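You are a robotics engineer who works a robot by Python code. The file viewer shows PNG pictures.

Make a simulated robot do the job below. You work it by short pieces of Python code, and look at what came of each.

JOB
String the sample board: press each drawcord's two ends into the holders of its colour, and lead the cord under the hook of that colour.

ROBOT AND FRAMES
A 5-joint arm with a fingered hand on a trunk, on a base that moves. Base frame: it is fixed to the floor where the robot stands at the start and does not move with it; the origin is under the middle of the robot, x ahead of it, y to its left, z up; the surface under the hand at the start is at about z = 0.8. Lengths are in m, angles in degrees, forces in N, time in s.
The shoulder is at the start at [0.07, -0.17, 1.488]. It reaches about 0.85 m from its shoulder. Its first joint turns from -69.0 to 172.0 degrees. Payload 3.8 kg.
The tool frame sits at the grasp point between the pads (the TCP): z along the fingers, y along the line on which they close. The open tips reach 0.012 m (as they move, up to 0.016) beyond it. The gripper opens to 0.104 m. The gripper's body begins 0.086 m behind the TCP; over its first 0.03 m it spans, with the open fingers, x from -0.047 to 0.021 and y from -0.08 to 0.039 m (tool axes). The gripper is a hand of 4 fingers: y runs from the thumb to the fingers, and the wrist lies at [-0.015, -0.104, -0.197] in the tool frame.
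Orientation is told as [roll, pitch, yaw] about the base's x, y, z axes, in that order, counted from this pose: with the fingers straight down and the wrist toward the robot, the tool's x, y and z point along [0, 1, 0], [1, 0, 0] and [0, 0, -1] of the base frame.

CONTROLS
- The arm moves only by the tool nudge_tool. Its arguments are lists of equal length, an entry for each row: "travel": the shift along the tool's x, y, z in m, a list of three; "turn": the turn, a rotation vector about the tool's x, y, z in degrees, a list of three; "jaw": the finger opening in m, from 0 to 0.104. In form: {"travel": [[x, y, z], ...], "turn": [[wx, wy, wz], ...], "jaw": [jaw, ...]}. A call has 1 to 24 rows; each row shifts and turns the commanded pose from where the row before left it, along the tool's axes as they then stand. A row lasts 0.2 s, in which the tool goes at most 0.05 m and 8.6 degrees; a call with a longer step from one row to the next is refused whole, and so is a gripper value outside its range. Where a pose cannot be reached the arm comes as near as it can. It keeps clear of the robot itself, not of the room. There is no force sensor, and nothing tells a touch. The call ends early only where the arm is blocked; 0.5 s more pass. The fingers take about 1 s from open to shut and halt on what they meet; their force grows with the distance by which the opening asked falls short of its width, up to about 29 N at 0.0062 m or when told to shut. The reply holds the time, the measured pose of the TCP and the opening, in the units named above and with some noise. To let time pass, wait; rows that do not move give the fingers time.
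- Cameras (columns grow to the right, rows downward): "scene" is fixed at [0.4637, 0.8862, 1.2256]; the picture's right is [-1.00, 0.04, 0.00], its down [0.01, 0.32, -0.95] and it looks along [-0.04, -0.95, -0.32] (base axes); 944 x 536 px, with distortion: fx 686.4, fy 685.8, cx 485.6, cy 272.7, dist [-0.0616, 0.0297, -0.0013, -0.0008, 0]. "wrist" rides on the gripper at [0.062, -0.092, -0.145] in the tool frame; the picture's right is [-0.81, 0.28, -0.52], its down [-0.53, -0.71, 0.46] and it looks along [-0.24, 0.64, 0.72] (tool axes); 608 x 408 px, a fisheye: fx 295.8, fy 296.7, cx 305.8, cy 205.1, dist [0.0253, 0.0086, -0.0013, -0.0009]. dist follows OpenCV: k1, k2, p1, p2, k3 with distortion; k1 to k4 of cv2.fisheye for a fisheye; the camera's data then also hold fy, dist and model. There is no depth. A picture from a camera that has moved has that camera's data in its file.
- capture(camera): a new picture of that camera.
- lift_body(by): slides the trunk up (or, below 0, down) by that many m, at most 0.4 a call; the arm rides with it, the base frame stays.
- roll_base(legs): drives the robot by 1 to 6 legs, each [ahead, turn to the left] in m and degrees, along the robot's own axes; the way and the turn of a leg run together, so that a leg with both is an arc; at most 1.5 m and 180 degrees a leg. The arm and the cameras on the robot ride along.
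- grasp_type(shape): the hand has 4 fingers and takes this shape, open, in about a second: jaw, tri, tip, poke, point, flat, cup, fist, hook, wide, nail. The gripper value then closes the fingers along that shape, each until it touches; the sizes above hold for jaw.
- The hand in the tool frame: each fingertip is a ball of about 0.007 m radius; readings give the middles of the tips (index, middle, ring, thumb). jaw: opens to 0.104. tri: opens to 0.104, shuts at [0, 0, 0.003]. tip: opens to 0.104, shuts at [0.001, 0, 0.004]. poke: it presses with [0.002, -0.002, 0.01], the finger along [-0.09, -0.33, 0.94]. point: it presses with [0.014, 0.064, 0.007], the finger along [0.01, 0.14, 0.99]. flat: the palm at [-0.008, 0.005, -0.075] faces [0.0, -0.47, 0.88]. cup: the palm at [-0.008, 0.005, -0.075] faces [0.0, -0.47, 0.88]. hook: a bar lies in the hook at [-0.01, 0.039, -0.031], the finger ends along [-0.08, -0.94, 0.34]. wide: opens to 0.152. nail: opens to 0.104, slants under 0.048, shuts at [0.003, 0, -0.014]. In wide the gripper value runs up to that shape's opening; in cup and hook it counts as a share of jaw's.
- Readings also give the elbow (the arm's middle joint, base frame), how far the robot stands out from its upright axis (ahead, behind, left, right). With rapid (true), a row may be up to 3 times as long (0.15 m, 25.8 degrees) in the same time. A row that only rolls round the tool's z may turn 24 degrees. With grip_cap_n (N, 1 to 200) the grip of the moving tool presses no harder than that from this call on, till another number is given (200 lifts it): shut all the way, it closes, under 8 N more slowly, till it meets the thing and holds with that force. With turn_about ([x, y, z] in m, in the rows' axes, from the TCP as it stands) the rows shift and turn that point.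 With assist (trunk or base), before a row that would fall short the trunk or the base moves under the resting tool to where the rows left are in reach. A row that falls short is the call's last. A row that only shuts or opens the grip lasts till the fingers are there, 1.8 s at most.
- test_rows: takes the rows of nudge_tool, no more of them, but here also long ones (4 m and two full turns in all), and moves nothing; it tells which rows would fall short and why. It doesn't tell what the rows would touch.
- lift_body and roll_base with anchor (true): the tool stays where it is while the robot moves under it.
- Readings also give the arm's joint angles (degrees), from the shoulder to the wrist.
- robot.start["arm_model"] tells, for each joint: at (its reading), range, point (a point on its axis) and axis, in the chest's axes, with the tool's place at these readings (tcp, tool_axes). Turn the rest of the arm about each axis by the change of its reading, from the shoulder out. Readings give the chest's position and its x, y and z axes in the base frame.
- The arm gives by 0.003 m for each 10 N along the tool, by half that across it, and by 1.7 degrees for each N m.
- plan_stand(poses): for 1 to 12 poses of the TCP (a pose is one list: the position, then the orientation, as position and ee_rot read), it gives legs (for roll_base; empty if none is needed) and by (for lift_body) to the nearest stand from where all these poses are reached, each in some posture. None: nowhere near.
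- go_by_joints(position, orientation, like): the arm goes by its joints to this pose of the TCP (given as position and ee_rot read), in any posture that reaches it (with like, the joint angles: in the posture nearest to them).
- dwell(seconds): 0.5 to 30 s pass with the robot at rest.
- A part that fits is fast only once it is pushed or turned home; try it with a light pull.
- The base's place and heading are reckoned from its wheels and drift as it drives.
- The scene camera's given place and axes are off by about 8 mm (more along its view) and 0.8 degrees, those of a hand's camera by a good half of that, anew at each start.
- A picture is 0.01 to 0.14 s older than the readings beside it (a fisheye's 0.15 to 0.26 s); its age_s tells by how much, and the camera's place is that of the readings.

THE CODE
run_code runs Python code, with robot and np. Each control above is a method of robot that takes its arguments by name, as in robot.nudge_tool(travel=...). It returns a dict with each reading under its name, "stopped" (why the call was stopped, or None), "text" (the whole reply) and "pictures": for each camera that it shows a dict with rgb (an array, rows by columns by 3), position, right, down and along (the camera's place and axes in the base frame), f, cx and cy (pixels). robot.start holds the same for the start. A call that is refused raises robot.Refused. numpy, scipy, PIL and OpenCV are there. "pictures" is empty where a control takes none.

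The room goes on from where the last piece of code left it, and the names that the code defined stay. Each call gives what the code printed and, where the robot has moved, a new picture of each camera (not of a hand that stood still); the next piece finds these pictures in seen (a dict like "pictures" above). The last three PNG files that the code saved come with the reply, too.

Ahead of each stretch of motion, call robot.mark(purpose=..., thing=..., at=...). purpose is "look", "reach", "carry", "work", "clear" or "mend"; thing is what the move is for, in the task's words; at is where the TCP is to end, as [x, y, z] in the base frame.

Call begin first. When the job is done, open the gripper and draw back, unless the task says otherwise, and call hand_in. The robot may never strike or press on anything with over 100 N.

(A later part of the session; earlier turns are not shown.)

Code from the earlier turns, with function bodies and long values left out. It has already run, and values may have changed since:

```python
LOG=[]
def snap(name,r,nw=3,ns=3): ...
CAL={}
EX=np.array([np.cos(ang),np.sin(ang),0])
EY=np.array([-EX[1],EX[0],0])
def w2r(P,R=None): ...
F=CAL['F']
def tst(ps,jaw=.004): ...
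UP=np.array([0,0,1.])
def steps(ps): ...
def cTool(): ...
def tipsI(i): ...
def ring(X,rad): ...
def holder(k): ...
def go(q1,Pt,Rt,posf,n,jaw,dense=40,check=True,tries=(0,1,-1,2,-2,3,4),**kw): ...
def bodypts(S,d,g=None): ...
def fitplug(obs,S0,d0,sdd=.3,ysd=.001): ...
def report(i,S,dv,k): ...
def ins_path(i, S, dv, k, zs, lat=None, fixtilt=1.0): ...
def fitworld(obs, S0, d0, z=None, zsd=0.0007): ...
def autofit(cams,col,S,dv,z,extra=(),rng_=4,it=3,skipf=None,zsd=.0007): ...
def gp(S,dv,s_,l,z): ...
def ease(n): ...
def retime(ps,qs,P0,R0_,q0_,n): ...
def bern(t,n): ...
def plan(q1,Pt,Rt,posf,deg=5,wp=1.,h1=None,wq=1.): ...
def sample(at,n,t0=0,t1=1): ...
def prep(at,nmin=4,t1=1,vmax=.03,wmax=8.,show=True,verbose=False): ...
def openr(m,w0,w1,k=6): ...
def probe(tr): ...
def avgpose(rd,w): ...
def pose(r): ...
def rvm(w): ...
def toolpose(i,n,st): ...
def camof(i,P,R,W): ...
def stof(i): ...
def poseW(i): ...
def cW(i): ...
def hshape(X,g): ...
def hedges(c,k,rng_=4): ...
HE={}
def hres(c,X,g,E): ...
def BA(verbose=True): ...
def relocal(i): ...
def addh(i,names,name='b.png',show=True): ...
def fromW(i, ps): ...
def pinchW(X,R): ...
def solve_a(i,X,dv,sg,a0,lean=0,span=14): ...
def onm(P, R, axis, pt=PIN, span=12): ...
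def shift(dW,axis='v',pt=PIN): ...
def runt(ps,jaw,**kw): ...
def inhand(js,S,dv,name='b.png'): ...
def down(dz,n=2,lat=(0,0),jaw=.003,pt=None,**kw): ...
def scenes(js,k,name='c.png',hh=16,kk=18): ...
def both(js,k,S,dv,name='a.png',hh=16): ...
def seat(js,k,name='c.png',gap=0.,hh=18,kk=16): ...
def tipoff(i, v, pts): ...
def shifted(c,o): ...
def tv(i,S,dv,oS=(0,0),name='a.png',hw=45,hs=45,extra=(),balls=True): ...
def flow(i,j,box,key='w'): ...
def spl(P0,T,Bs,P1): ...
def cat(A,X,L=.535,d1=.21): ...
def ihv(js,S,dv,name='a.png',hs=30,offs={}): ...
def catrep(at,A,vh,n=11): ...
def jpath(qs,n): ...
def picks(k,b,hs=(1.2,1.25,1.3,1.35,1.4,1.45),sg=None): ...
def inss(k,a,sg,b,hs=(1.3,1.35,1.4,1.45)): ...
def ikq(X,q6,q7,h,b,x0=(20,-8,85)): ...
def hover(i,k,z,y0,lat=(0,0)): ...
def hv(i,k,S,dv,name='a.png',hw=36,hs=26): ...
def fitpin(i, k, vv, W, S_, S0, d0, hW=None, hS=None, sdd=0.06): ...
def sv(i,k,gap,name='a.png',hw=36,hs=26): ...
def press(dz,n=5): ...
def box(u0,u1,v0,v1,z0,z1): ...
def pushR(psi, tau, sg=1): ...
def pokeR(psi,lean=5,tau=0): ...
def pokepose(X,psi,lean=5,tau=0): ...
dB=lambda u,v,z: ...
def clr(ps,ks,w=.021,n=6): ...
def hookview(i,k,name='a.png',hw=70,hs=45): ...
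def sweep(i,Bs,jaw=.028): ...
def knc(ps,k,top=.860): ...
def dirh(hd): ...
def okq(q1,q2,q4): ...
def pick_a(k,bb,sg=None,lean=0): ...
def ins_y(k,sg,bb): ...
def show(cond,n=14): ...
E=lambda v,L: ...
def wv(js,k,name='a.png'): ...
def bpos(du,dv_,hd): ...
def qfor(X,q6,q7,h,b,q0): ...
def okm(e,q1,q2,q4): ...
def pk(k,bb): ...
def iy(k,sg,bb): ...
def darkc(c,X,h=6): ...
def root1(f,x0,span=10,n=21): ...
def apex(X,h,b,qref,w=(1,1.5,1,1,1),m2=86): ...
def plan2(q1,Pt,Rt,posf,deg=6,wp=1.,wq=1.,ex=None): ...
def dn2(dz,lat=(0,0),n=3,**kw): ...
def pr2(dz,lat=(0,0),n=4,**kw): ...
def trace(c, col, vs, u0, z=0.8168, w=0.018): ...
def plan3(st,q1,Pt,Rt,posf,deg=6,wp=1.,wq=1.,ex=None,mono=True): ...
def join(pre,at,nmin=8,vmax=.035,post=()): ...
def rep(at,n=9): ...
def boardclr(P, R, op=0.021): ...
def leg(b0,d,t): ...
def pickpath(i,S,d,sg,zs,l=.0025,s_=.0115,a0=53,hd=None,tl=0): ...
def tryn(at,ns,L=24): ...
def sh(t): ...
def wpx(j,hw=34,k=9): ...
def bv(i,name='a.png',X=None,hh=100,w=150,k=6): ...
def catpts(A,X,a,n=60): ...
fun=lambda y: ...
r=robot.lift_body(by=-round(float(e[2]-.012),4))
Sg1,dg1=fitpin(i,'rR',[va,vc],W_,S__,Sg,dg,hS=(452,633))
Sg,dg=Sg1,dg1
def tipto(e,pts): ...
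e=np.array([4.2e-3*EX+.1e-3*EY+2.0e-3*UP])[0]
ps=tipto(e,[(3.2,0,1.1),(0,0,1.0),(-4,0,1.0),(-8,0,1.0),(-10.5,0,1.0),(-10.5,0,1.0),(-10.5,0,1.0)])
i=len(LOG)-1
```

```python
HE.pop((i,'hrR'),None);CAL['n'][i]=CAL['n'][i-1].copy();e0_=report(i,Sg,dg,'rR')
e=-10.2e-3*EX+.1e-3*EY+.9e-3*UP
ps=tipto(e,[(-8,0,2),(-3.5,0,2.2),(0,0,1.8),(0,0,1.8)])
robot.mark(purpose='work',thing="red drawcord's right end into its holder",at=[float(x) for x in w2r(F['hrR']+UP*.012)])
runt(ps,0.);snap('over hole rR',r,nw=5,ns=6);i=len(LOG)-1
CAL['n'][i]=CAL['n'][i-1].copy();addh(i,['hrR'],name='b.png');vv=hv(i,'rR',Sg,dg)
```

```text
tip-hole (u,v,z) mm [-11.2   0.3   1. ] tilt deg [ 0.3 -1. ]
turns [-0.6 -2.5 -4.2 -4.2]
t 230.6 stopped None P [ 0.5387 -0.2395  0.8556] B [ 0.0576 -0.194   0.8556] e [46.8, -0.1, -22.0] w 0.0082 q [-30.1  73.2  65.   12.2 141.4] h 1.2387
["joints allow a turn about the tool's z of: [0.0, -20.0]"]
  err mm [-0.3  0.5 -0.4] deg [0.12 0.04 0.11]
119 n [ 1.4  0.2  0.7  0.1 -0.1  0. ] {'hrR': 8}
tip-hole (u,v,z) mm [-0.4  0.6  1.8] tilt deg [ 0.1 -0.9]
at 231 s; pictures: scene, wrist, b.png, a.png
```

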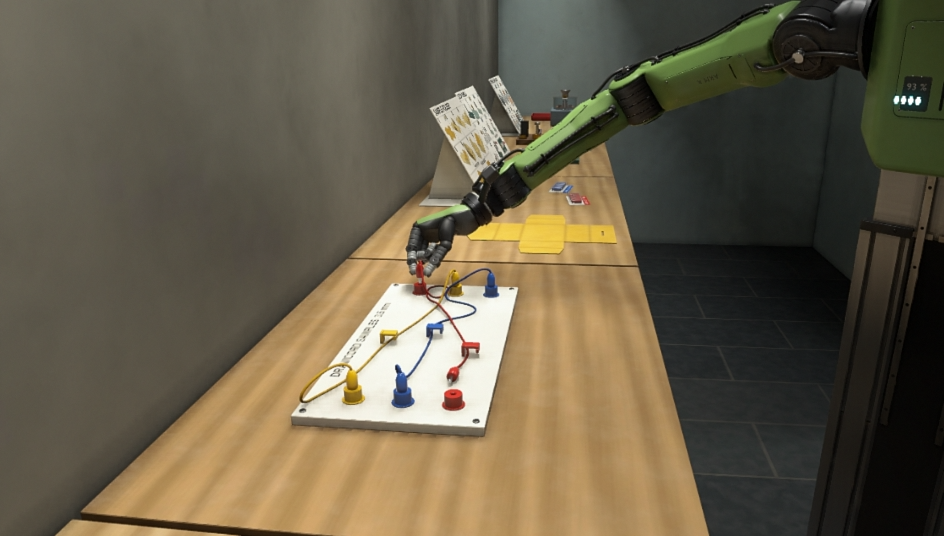

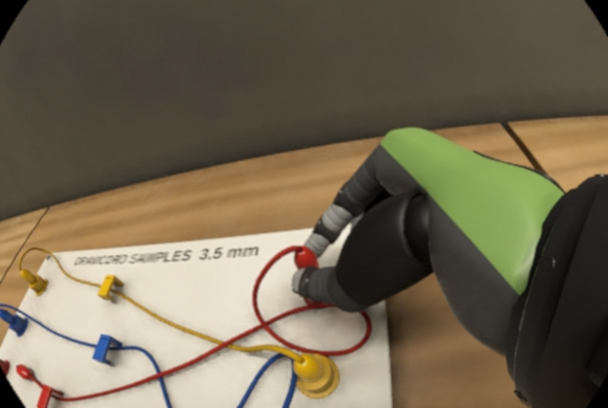

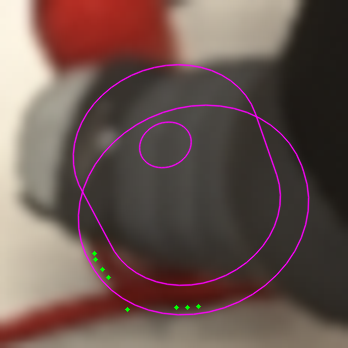

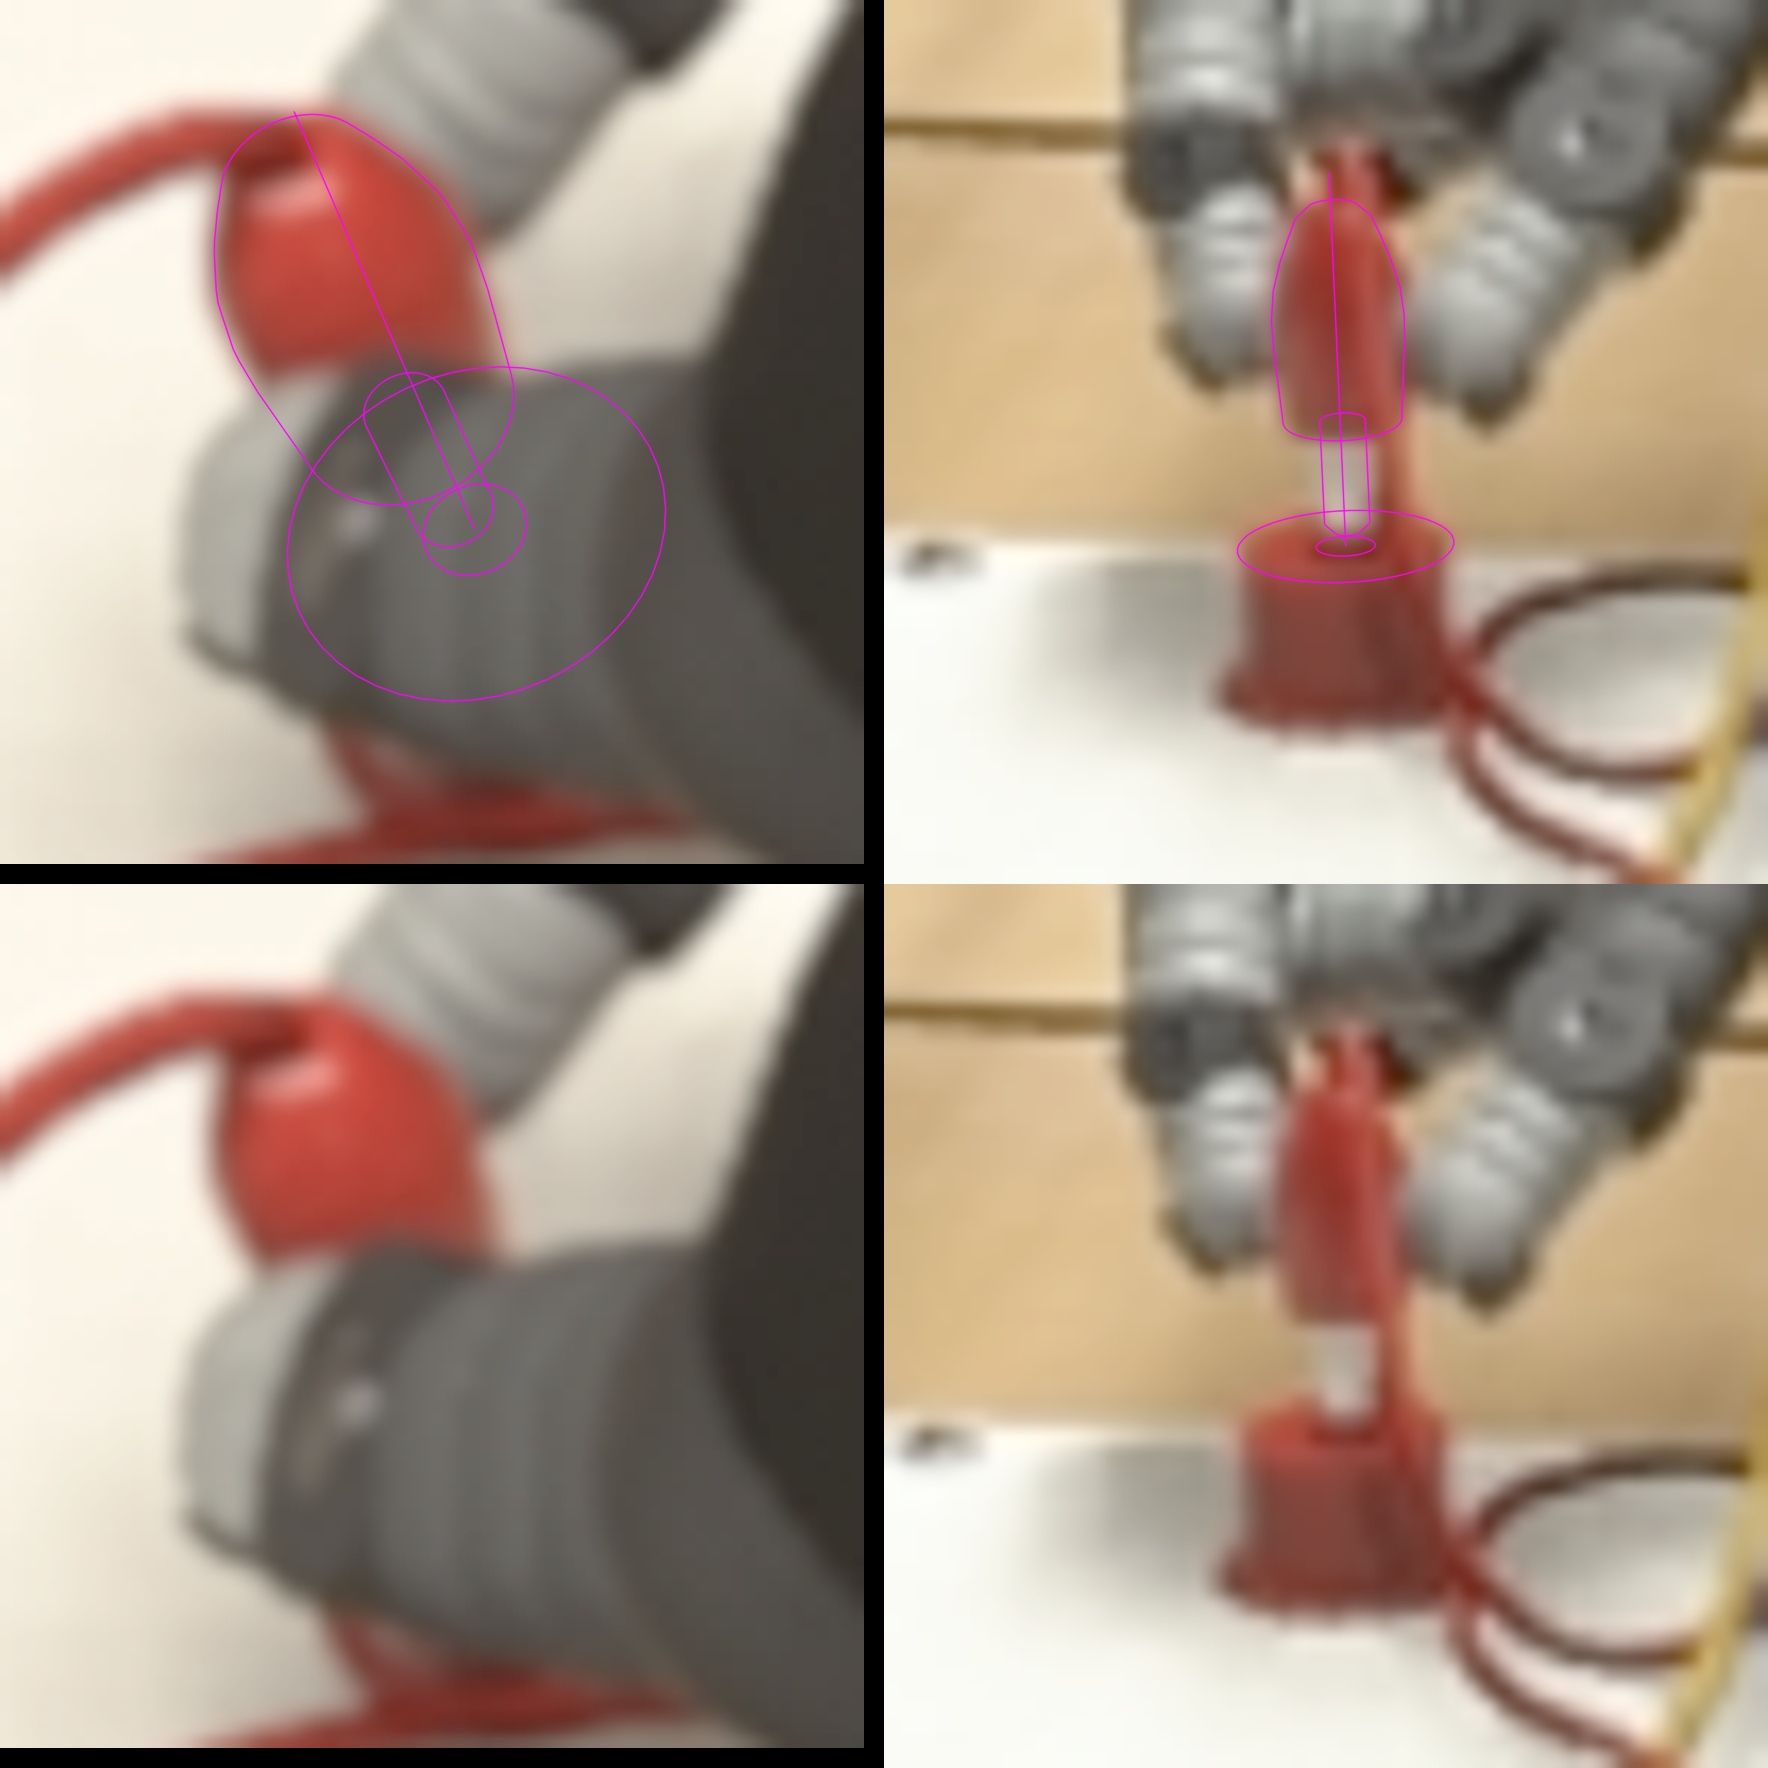

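```python
dn2(.0047,grip_cap_n=6);snap('mouth rR',r,nw=3,ns=6);i=len(LOG)-1
CAL['n'][i]=CAL['n'][i-1].copy();vv=hv(i,'rR',Sg,dg);print(r['fingertips'])
```

```text
turns [-0.4 -0.9 -1.4 -1.4]
t 231.4 stopped None P [ 0.5392 -0.2404  0.8521] B [ 0.0583 -0.1948  0.8521] e [46.9, -0.1, -23.5] w 0.0082 q [-29.7  72.4  65.4  10.5 141.4] h 1.2387
["joints allow a turn about the tool's z of: [0.0, 0.0]"]
  err mm [ 0.6 -0.9  1.2] deg [ 0.01 -0.03 -0.11]
tip-hole (u,v,z) mm [ 0.4 -0.3 -1.7] tilt deg [ 0.1 -0.9]
[[0.0009, 0.0127, 0.0036], [-0.0088, -0.0034, -0.0513], [-0.0256, -0.0065, -0.06], [-0.0001, -0.0117, 0.0022]]
at 231 s; pictures: scene, wrist, a.png
```

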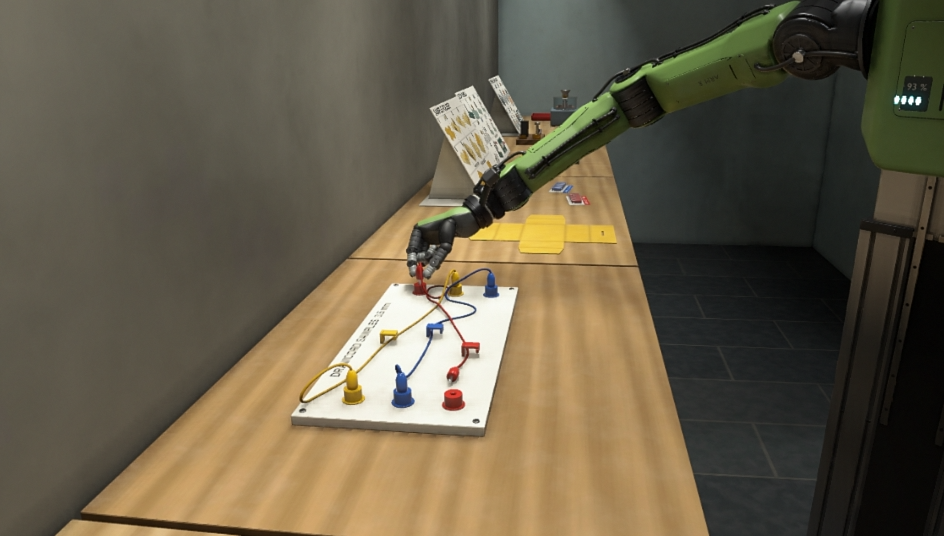

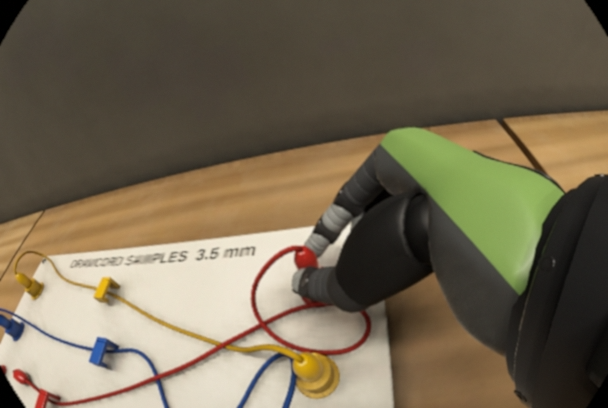

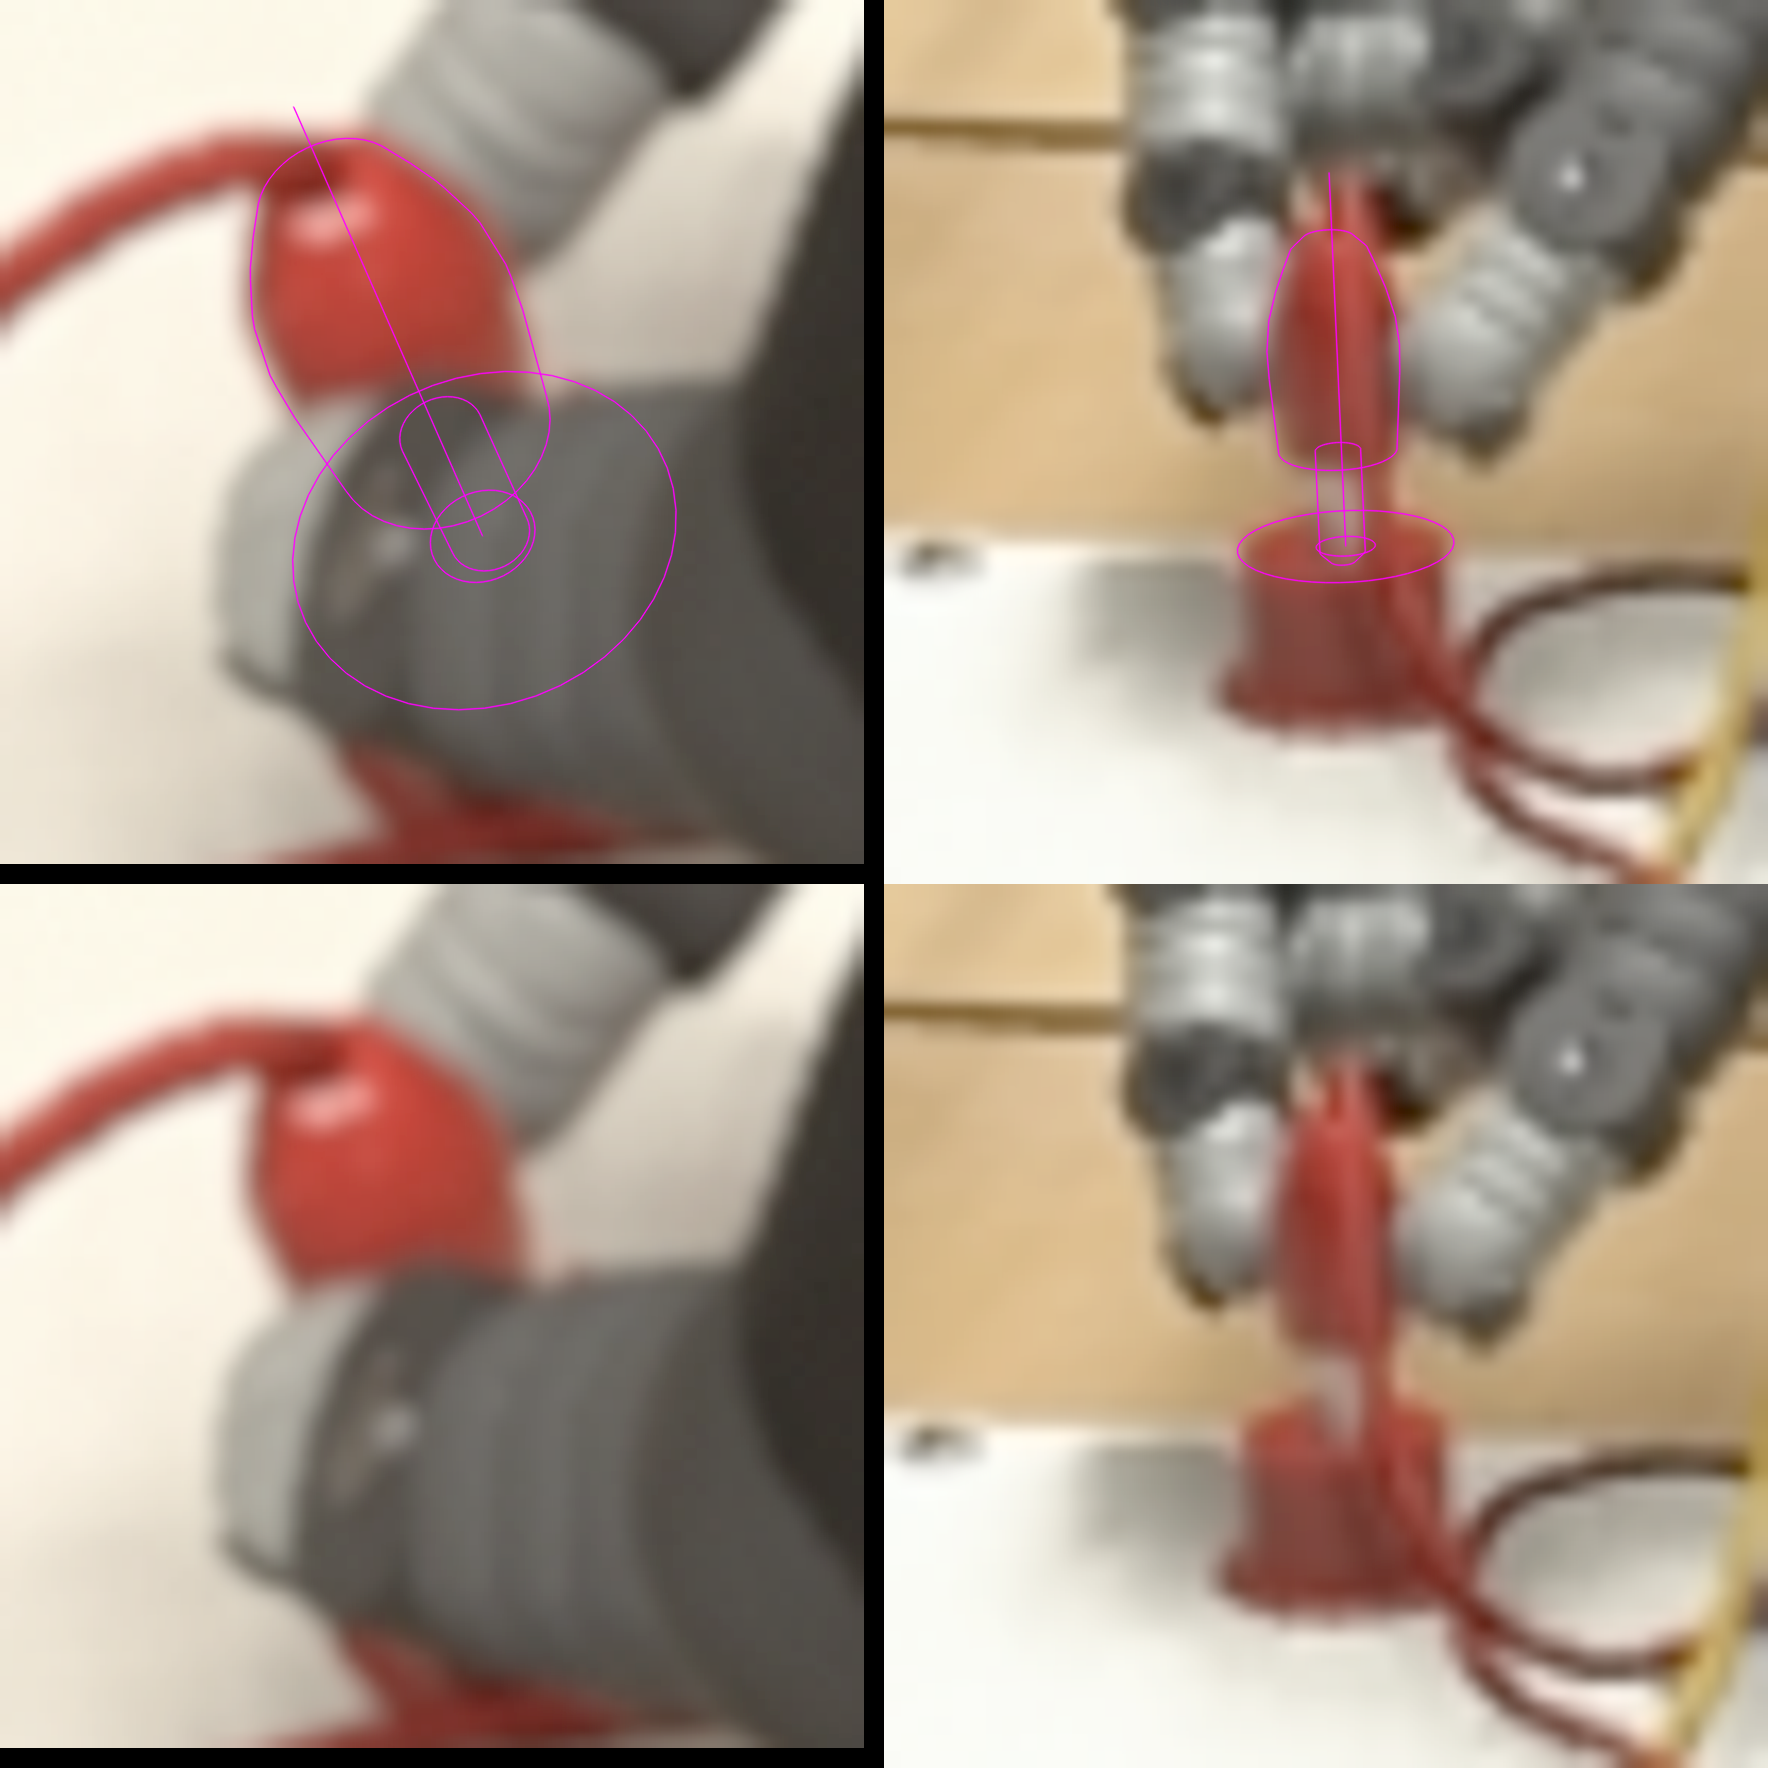

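```python
dn2(.0055,lat=(-.0004,.0004),grip_cap_n=12);snap('dip rR',r,nw=3,ns=6);i=len(LOG)-1
CAL['n'][i]=CAL['n'][i-1].copy();vv=hv(i,'rR',Sg,dg);print(r['fingertips'])
```

```text
turns [-0.5 -0.9 -1.5 -1.5]
t 232.7 stopped None P [ 0.538  -0.24    0.8473] B [ 0.057  -0.1946  0.8473] e [47.0, 0.2, -25.2] w 0.0056 q [-29.6  71.9  66.5   8.1 141.8] h 1.2387
["joints allow a turn about the tool's z of: [0.0, 0.0]"]
  err mm [-0.8 -0.2  0.8] deg [ 0.1   0.26 -0.18]
tip-hole (u,v,z) mm [-0.9 -0.1 -6.4] tilt deg [-0.2 -0.8]
[[0.0009, 0.0127, 0.0036], [-0.0094, -0.0015, -0.0581], [-0.0257, -0.0034, -0.0664], [0.0001, -0.0117, 0.0021]]
at 233 s; pictures: scene, wrist, a.png
```

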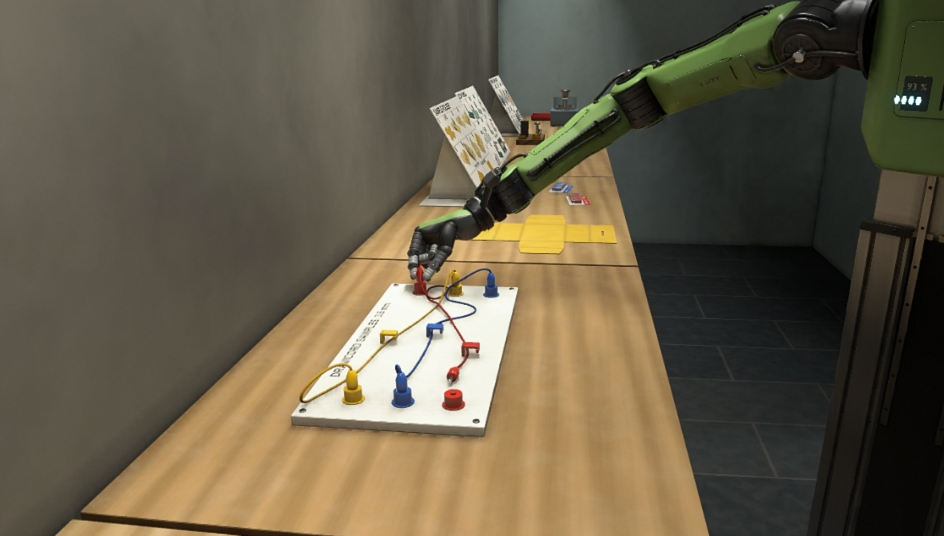

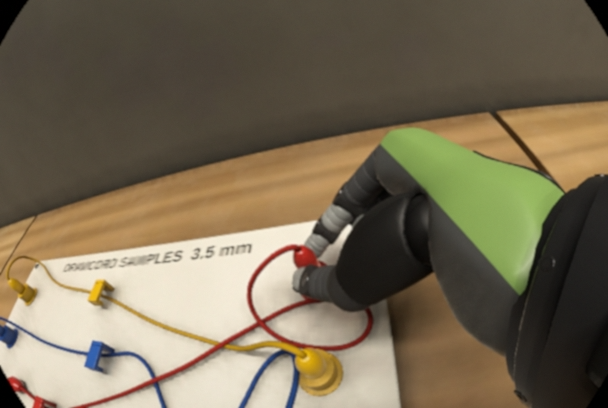

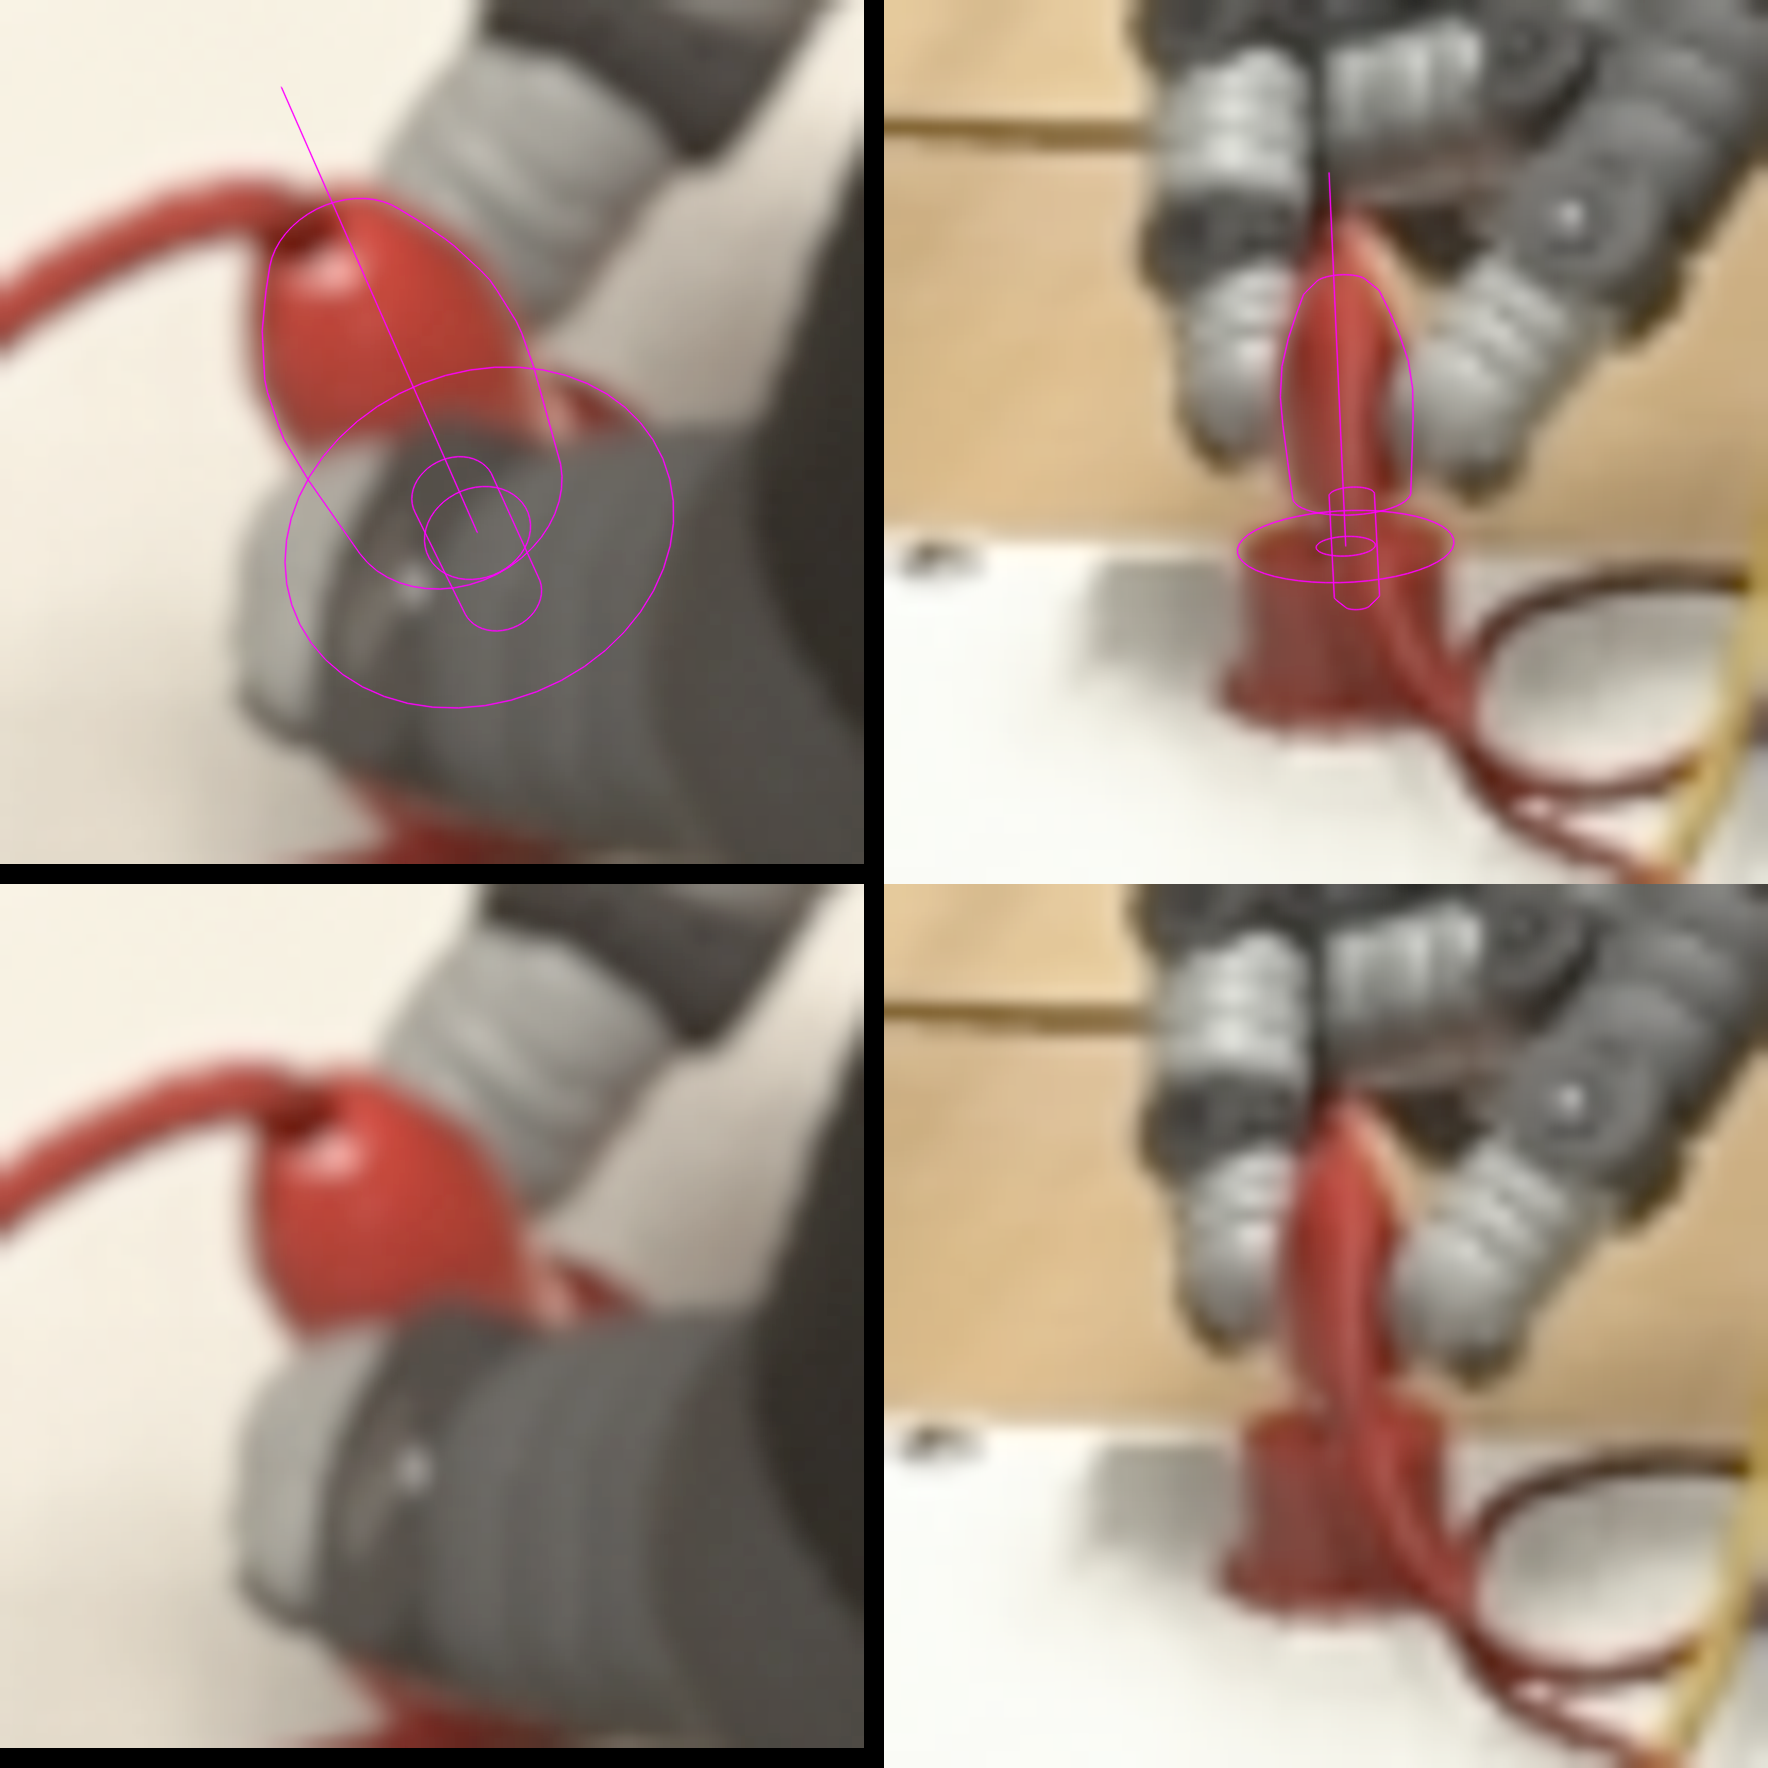

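```python
dn2(.007,lat=(-.0008,.0008),n=4,grip_cap_n=22);snap('dip2 rR',r,nw=3,ns=6);i=len(LOG)-1
CAL['n'][i]=CAL['n'][i-1].copy();vv=sv(i,'rR',0.);report(i,Sg,dg,'rR')
```

```text
turns [-0.4 -0.8 -1.3 -1.9 -1.9]
t 233.9 stopped None P [ 0.5387 -0.2391  0.8417] B [ 0.0575 -0.1936  0.8417] e [47.1, -0.3, -26.8] w 0.0056 q [-28.3  70.2  66.8   6.  140.7] h 1.2384
["joints allow a turn about the tool's z of: [0.0, 0.0]"]
  err mm [ 1.5 -0.1  1.4] deg [-0.02 -0.51  0.22]
pinch-hole [-2.3 -0.6 10.3] [0.0009, 0.0127, 0.0036] [0.0007, -0.0099, 0.0031]
tip-hole (u,v,z) mm [ -0.    0.8 -12. ] tilt deg [ 0.3 -0.8]
at 234 s; pictures: scene, wrist, a.png
```

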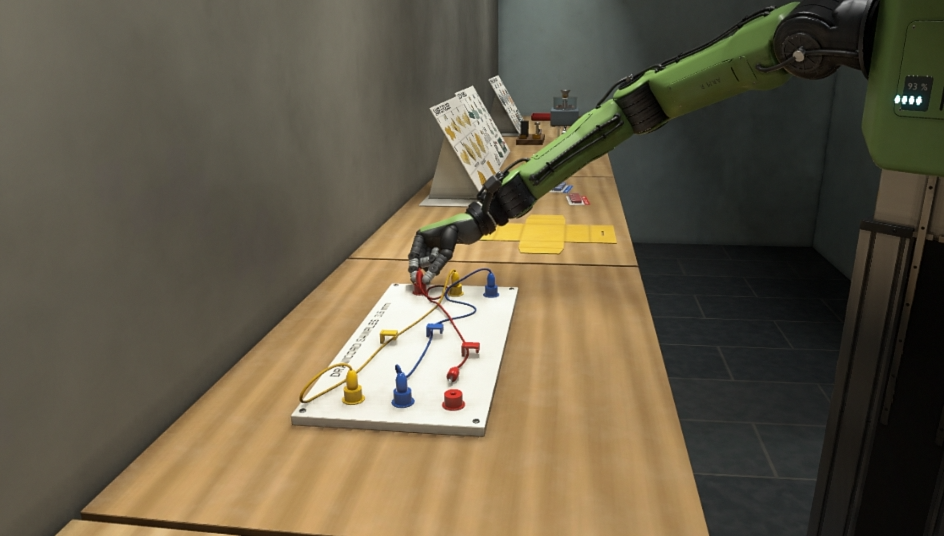

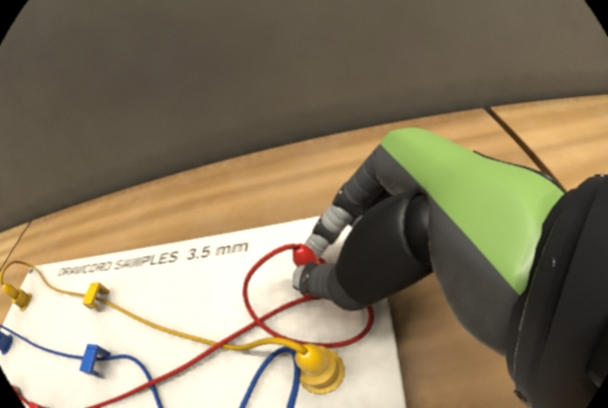

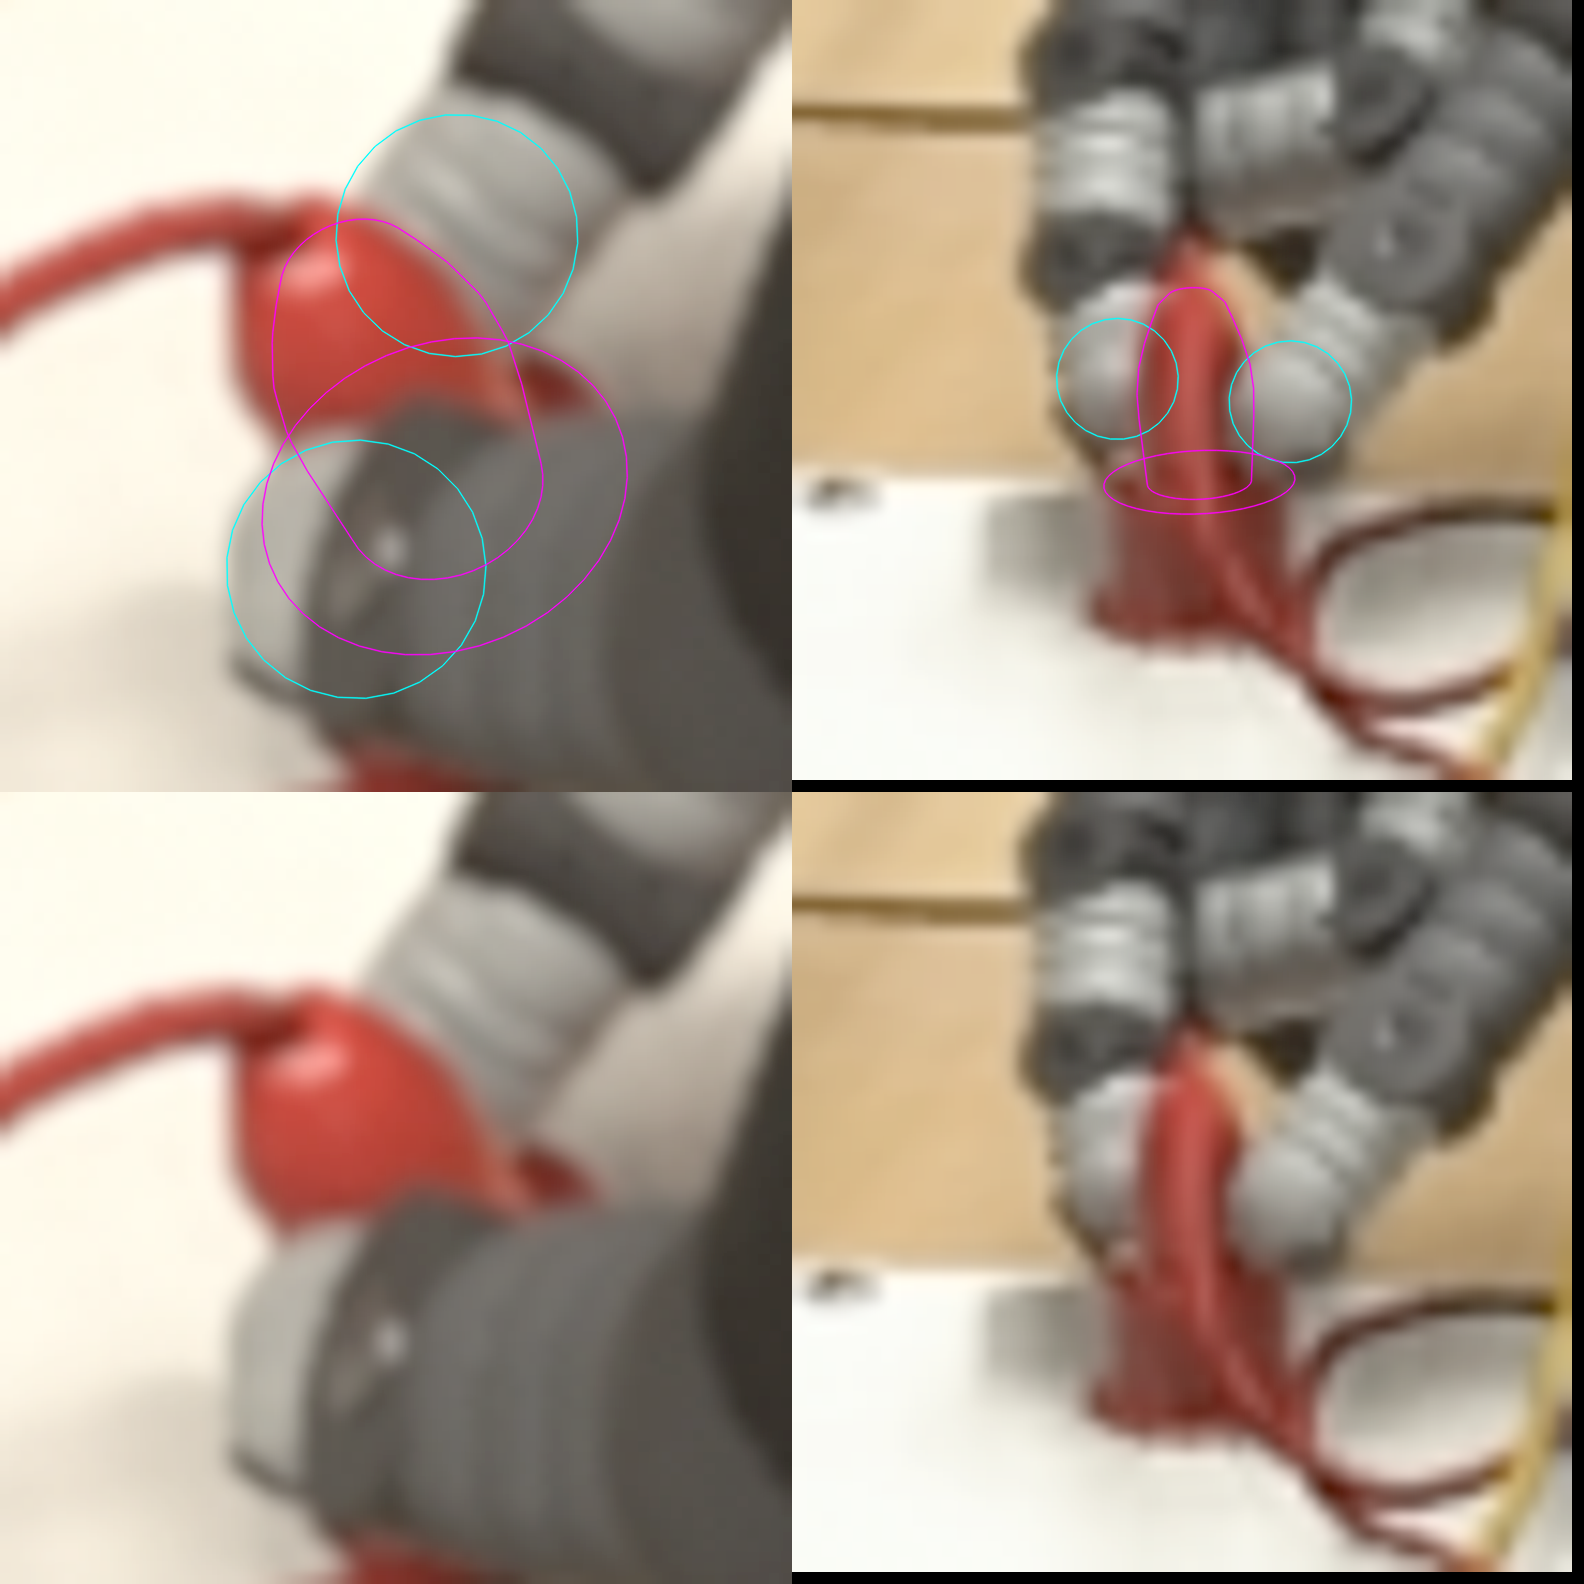

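```python
pr2(.005,lat=(-.0006,0),n=3);snap('press rR',r,nw=3,ns=6);i=len(LOG)-1
CAL['n'][i]=CAL['n'][i-1].copy();vv=sv(i,'rR',0.);wv([i-2,i-1,i],'rR',name='b.png')
```

```text
turns [-0.4 -0.8 -1.2 -1.2]
t 234.8 stopped None P [ 0.5385 -0.2396  0.8403] B [ 0.0575 -0.1942  0.8403] e [47.2, -0.5, -28.0] w 0.0056 q [-27.8  69.6  67.1   4.6 140.4] h 1.2393
["joints allow a turn about the tool's z of: [0.0, 0.0]"]
  err mm [ 0.5 -0.7  3.6] deg [-0.05 -0.19  0.13]
pinch-hole [-2.3 -1.2  8.9] [0.0009, 0.011, 0.0046] [0.0007, -0.0099, 0.0031]
121 pinch-hole [-2.9 -1.6 15.9] [0.0009, 0.0127, 0.0036] [0.0001, -0.0117, 0.0021]
122 pinch-hole [-2.3 -0.6 10.3] [0.0009, 0.0127, 0.0036] [0.0007, -0.0099, 0.0031]
123 pinch-hole [-2.3 -1.2  8.9] [0.0009, 0.011, 0.0046] [0.0007, -0.0099, 0.0031]
at 235 s; pictures: scene, wrist, a.png, b.png
```

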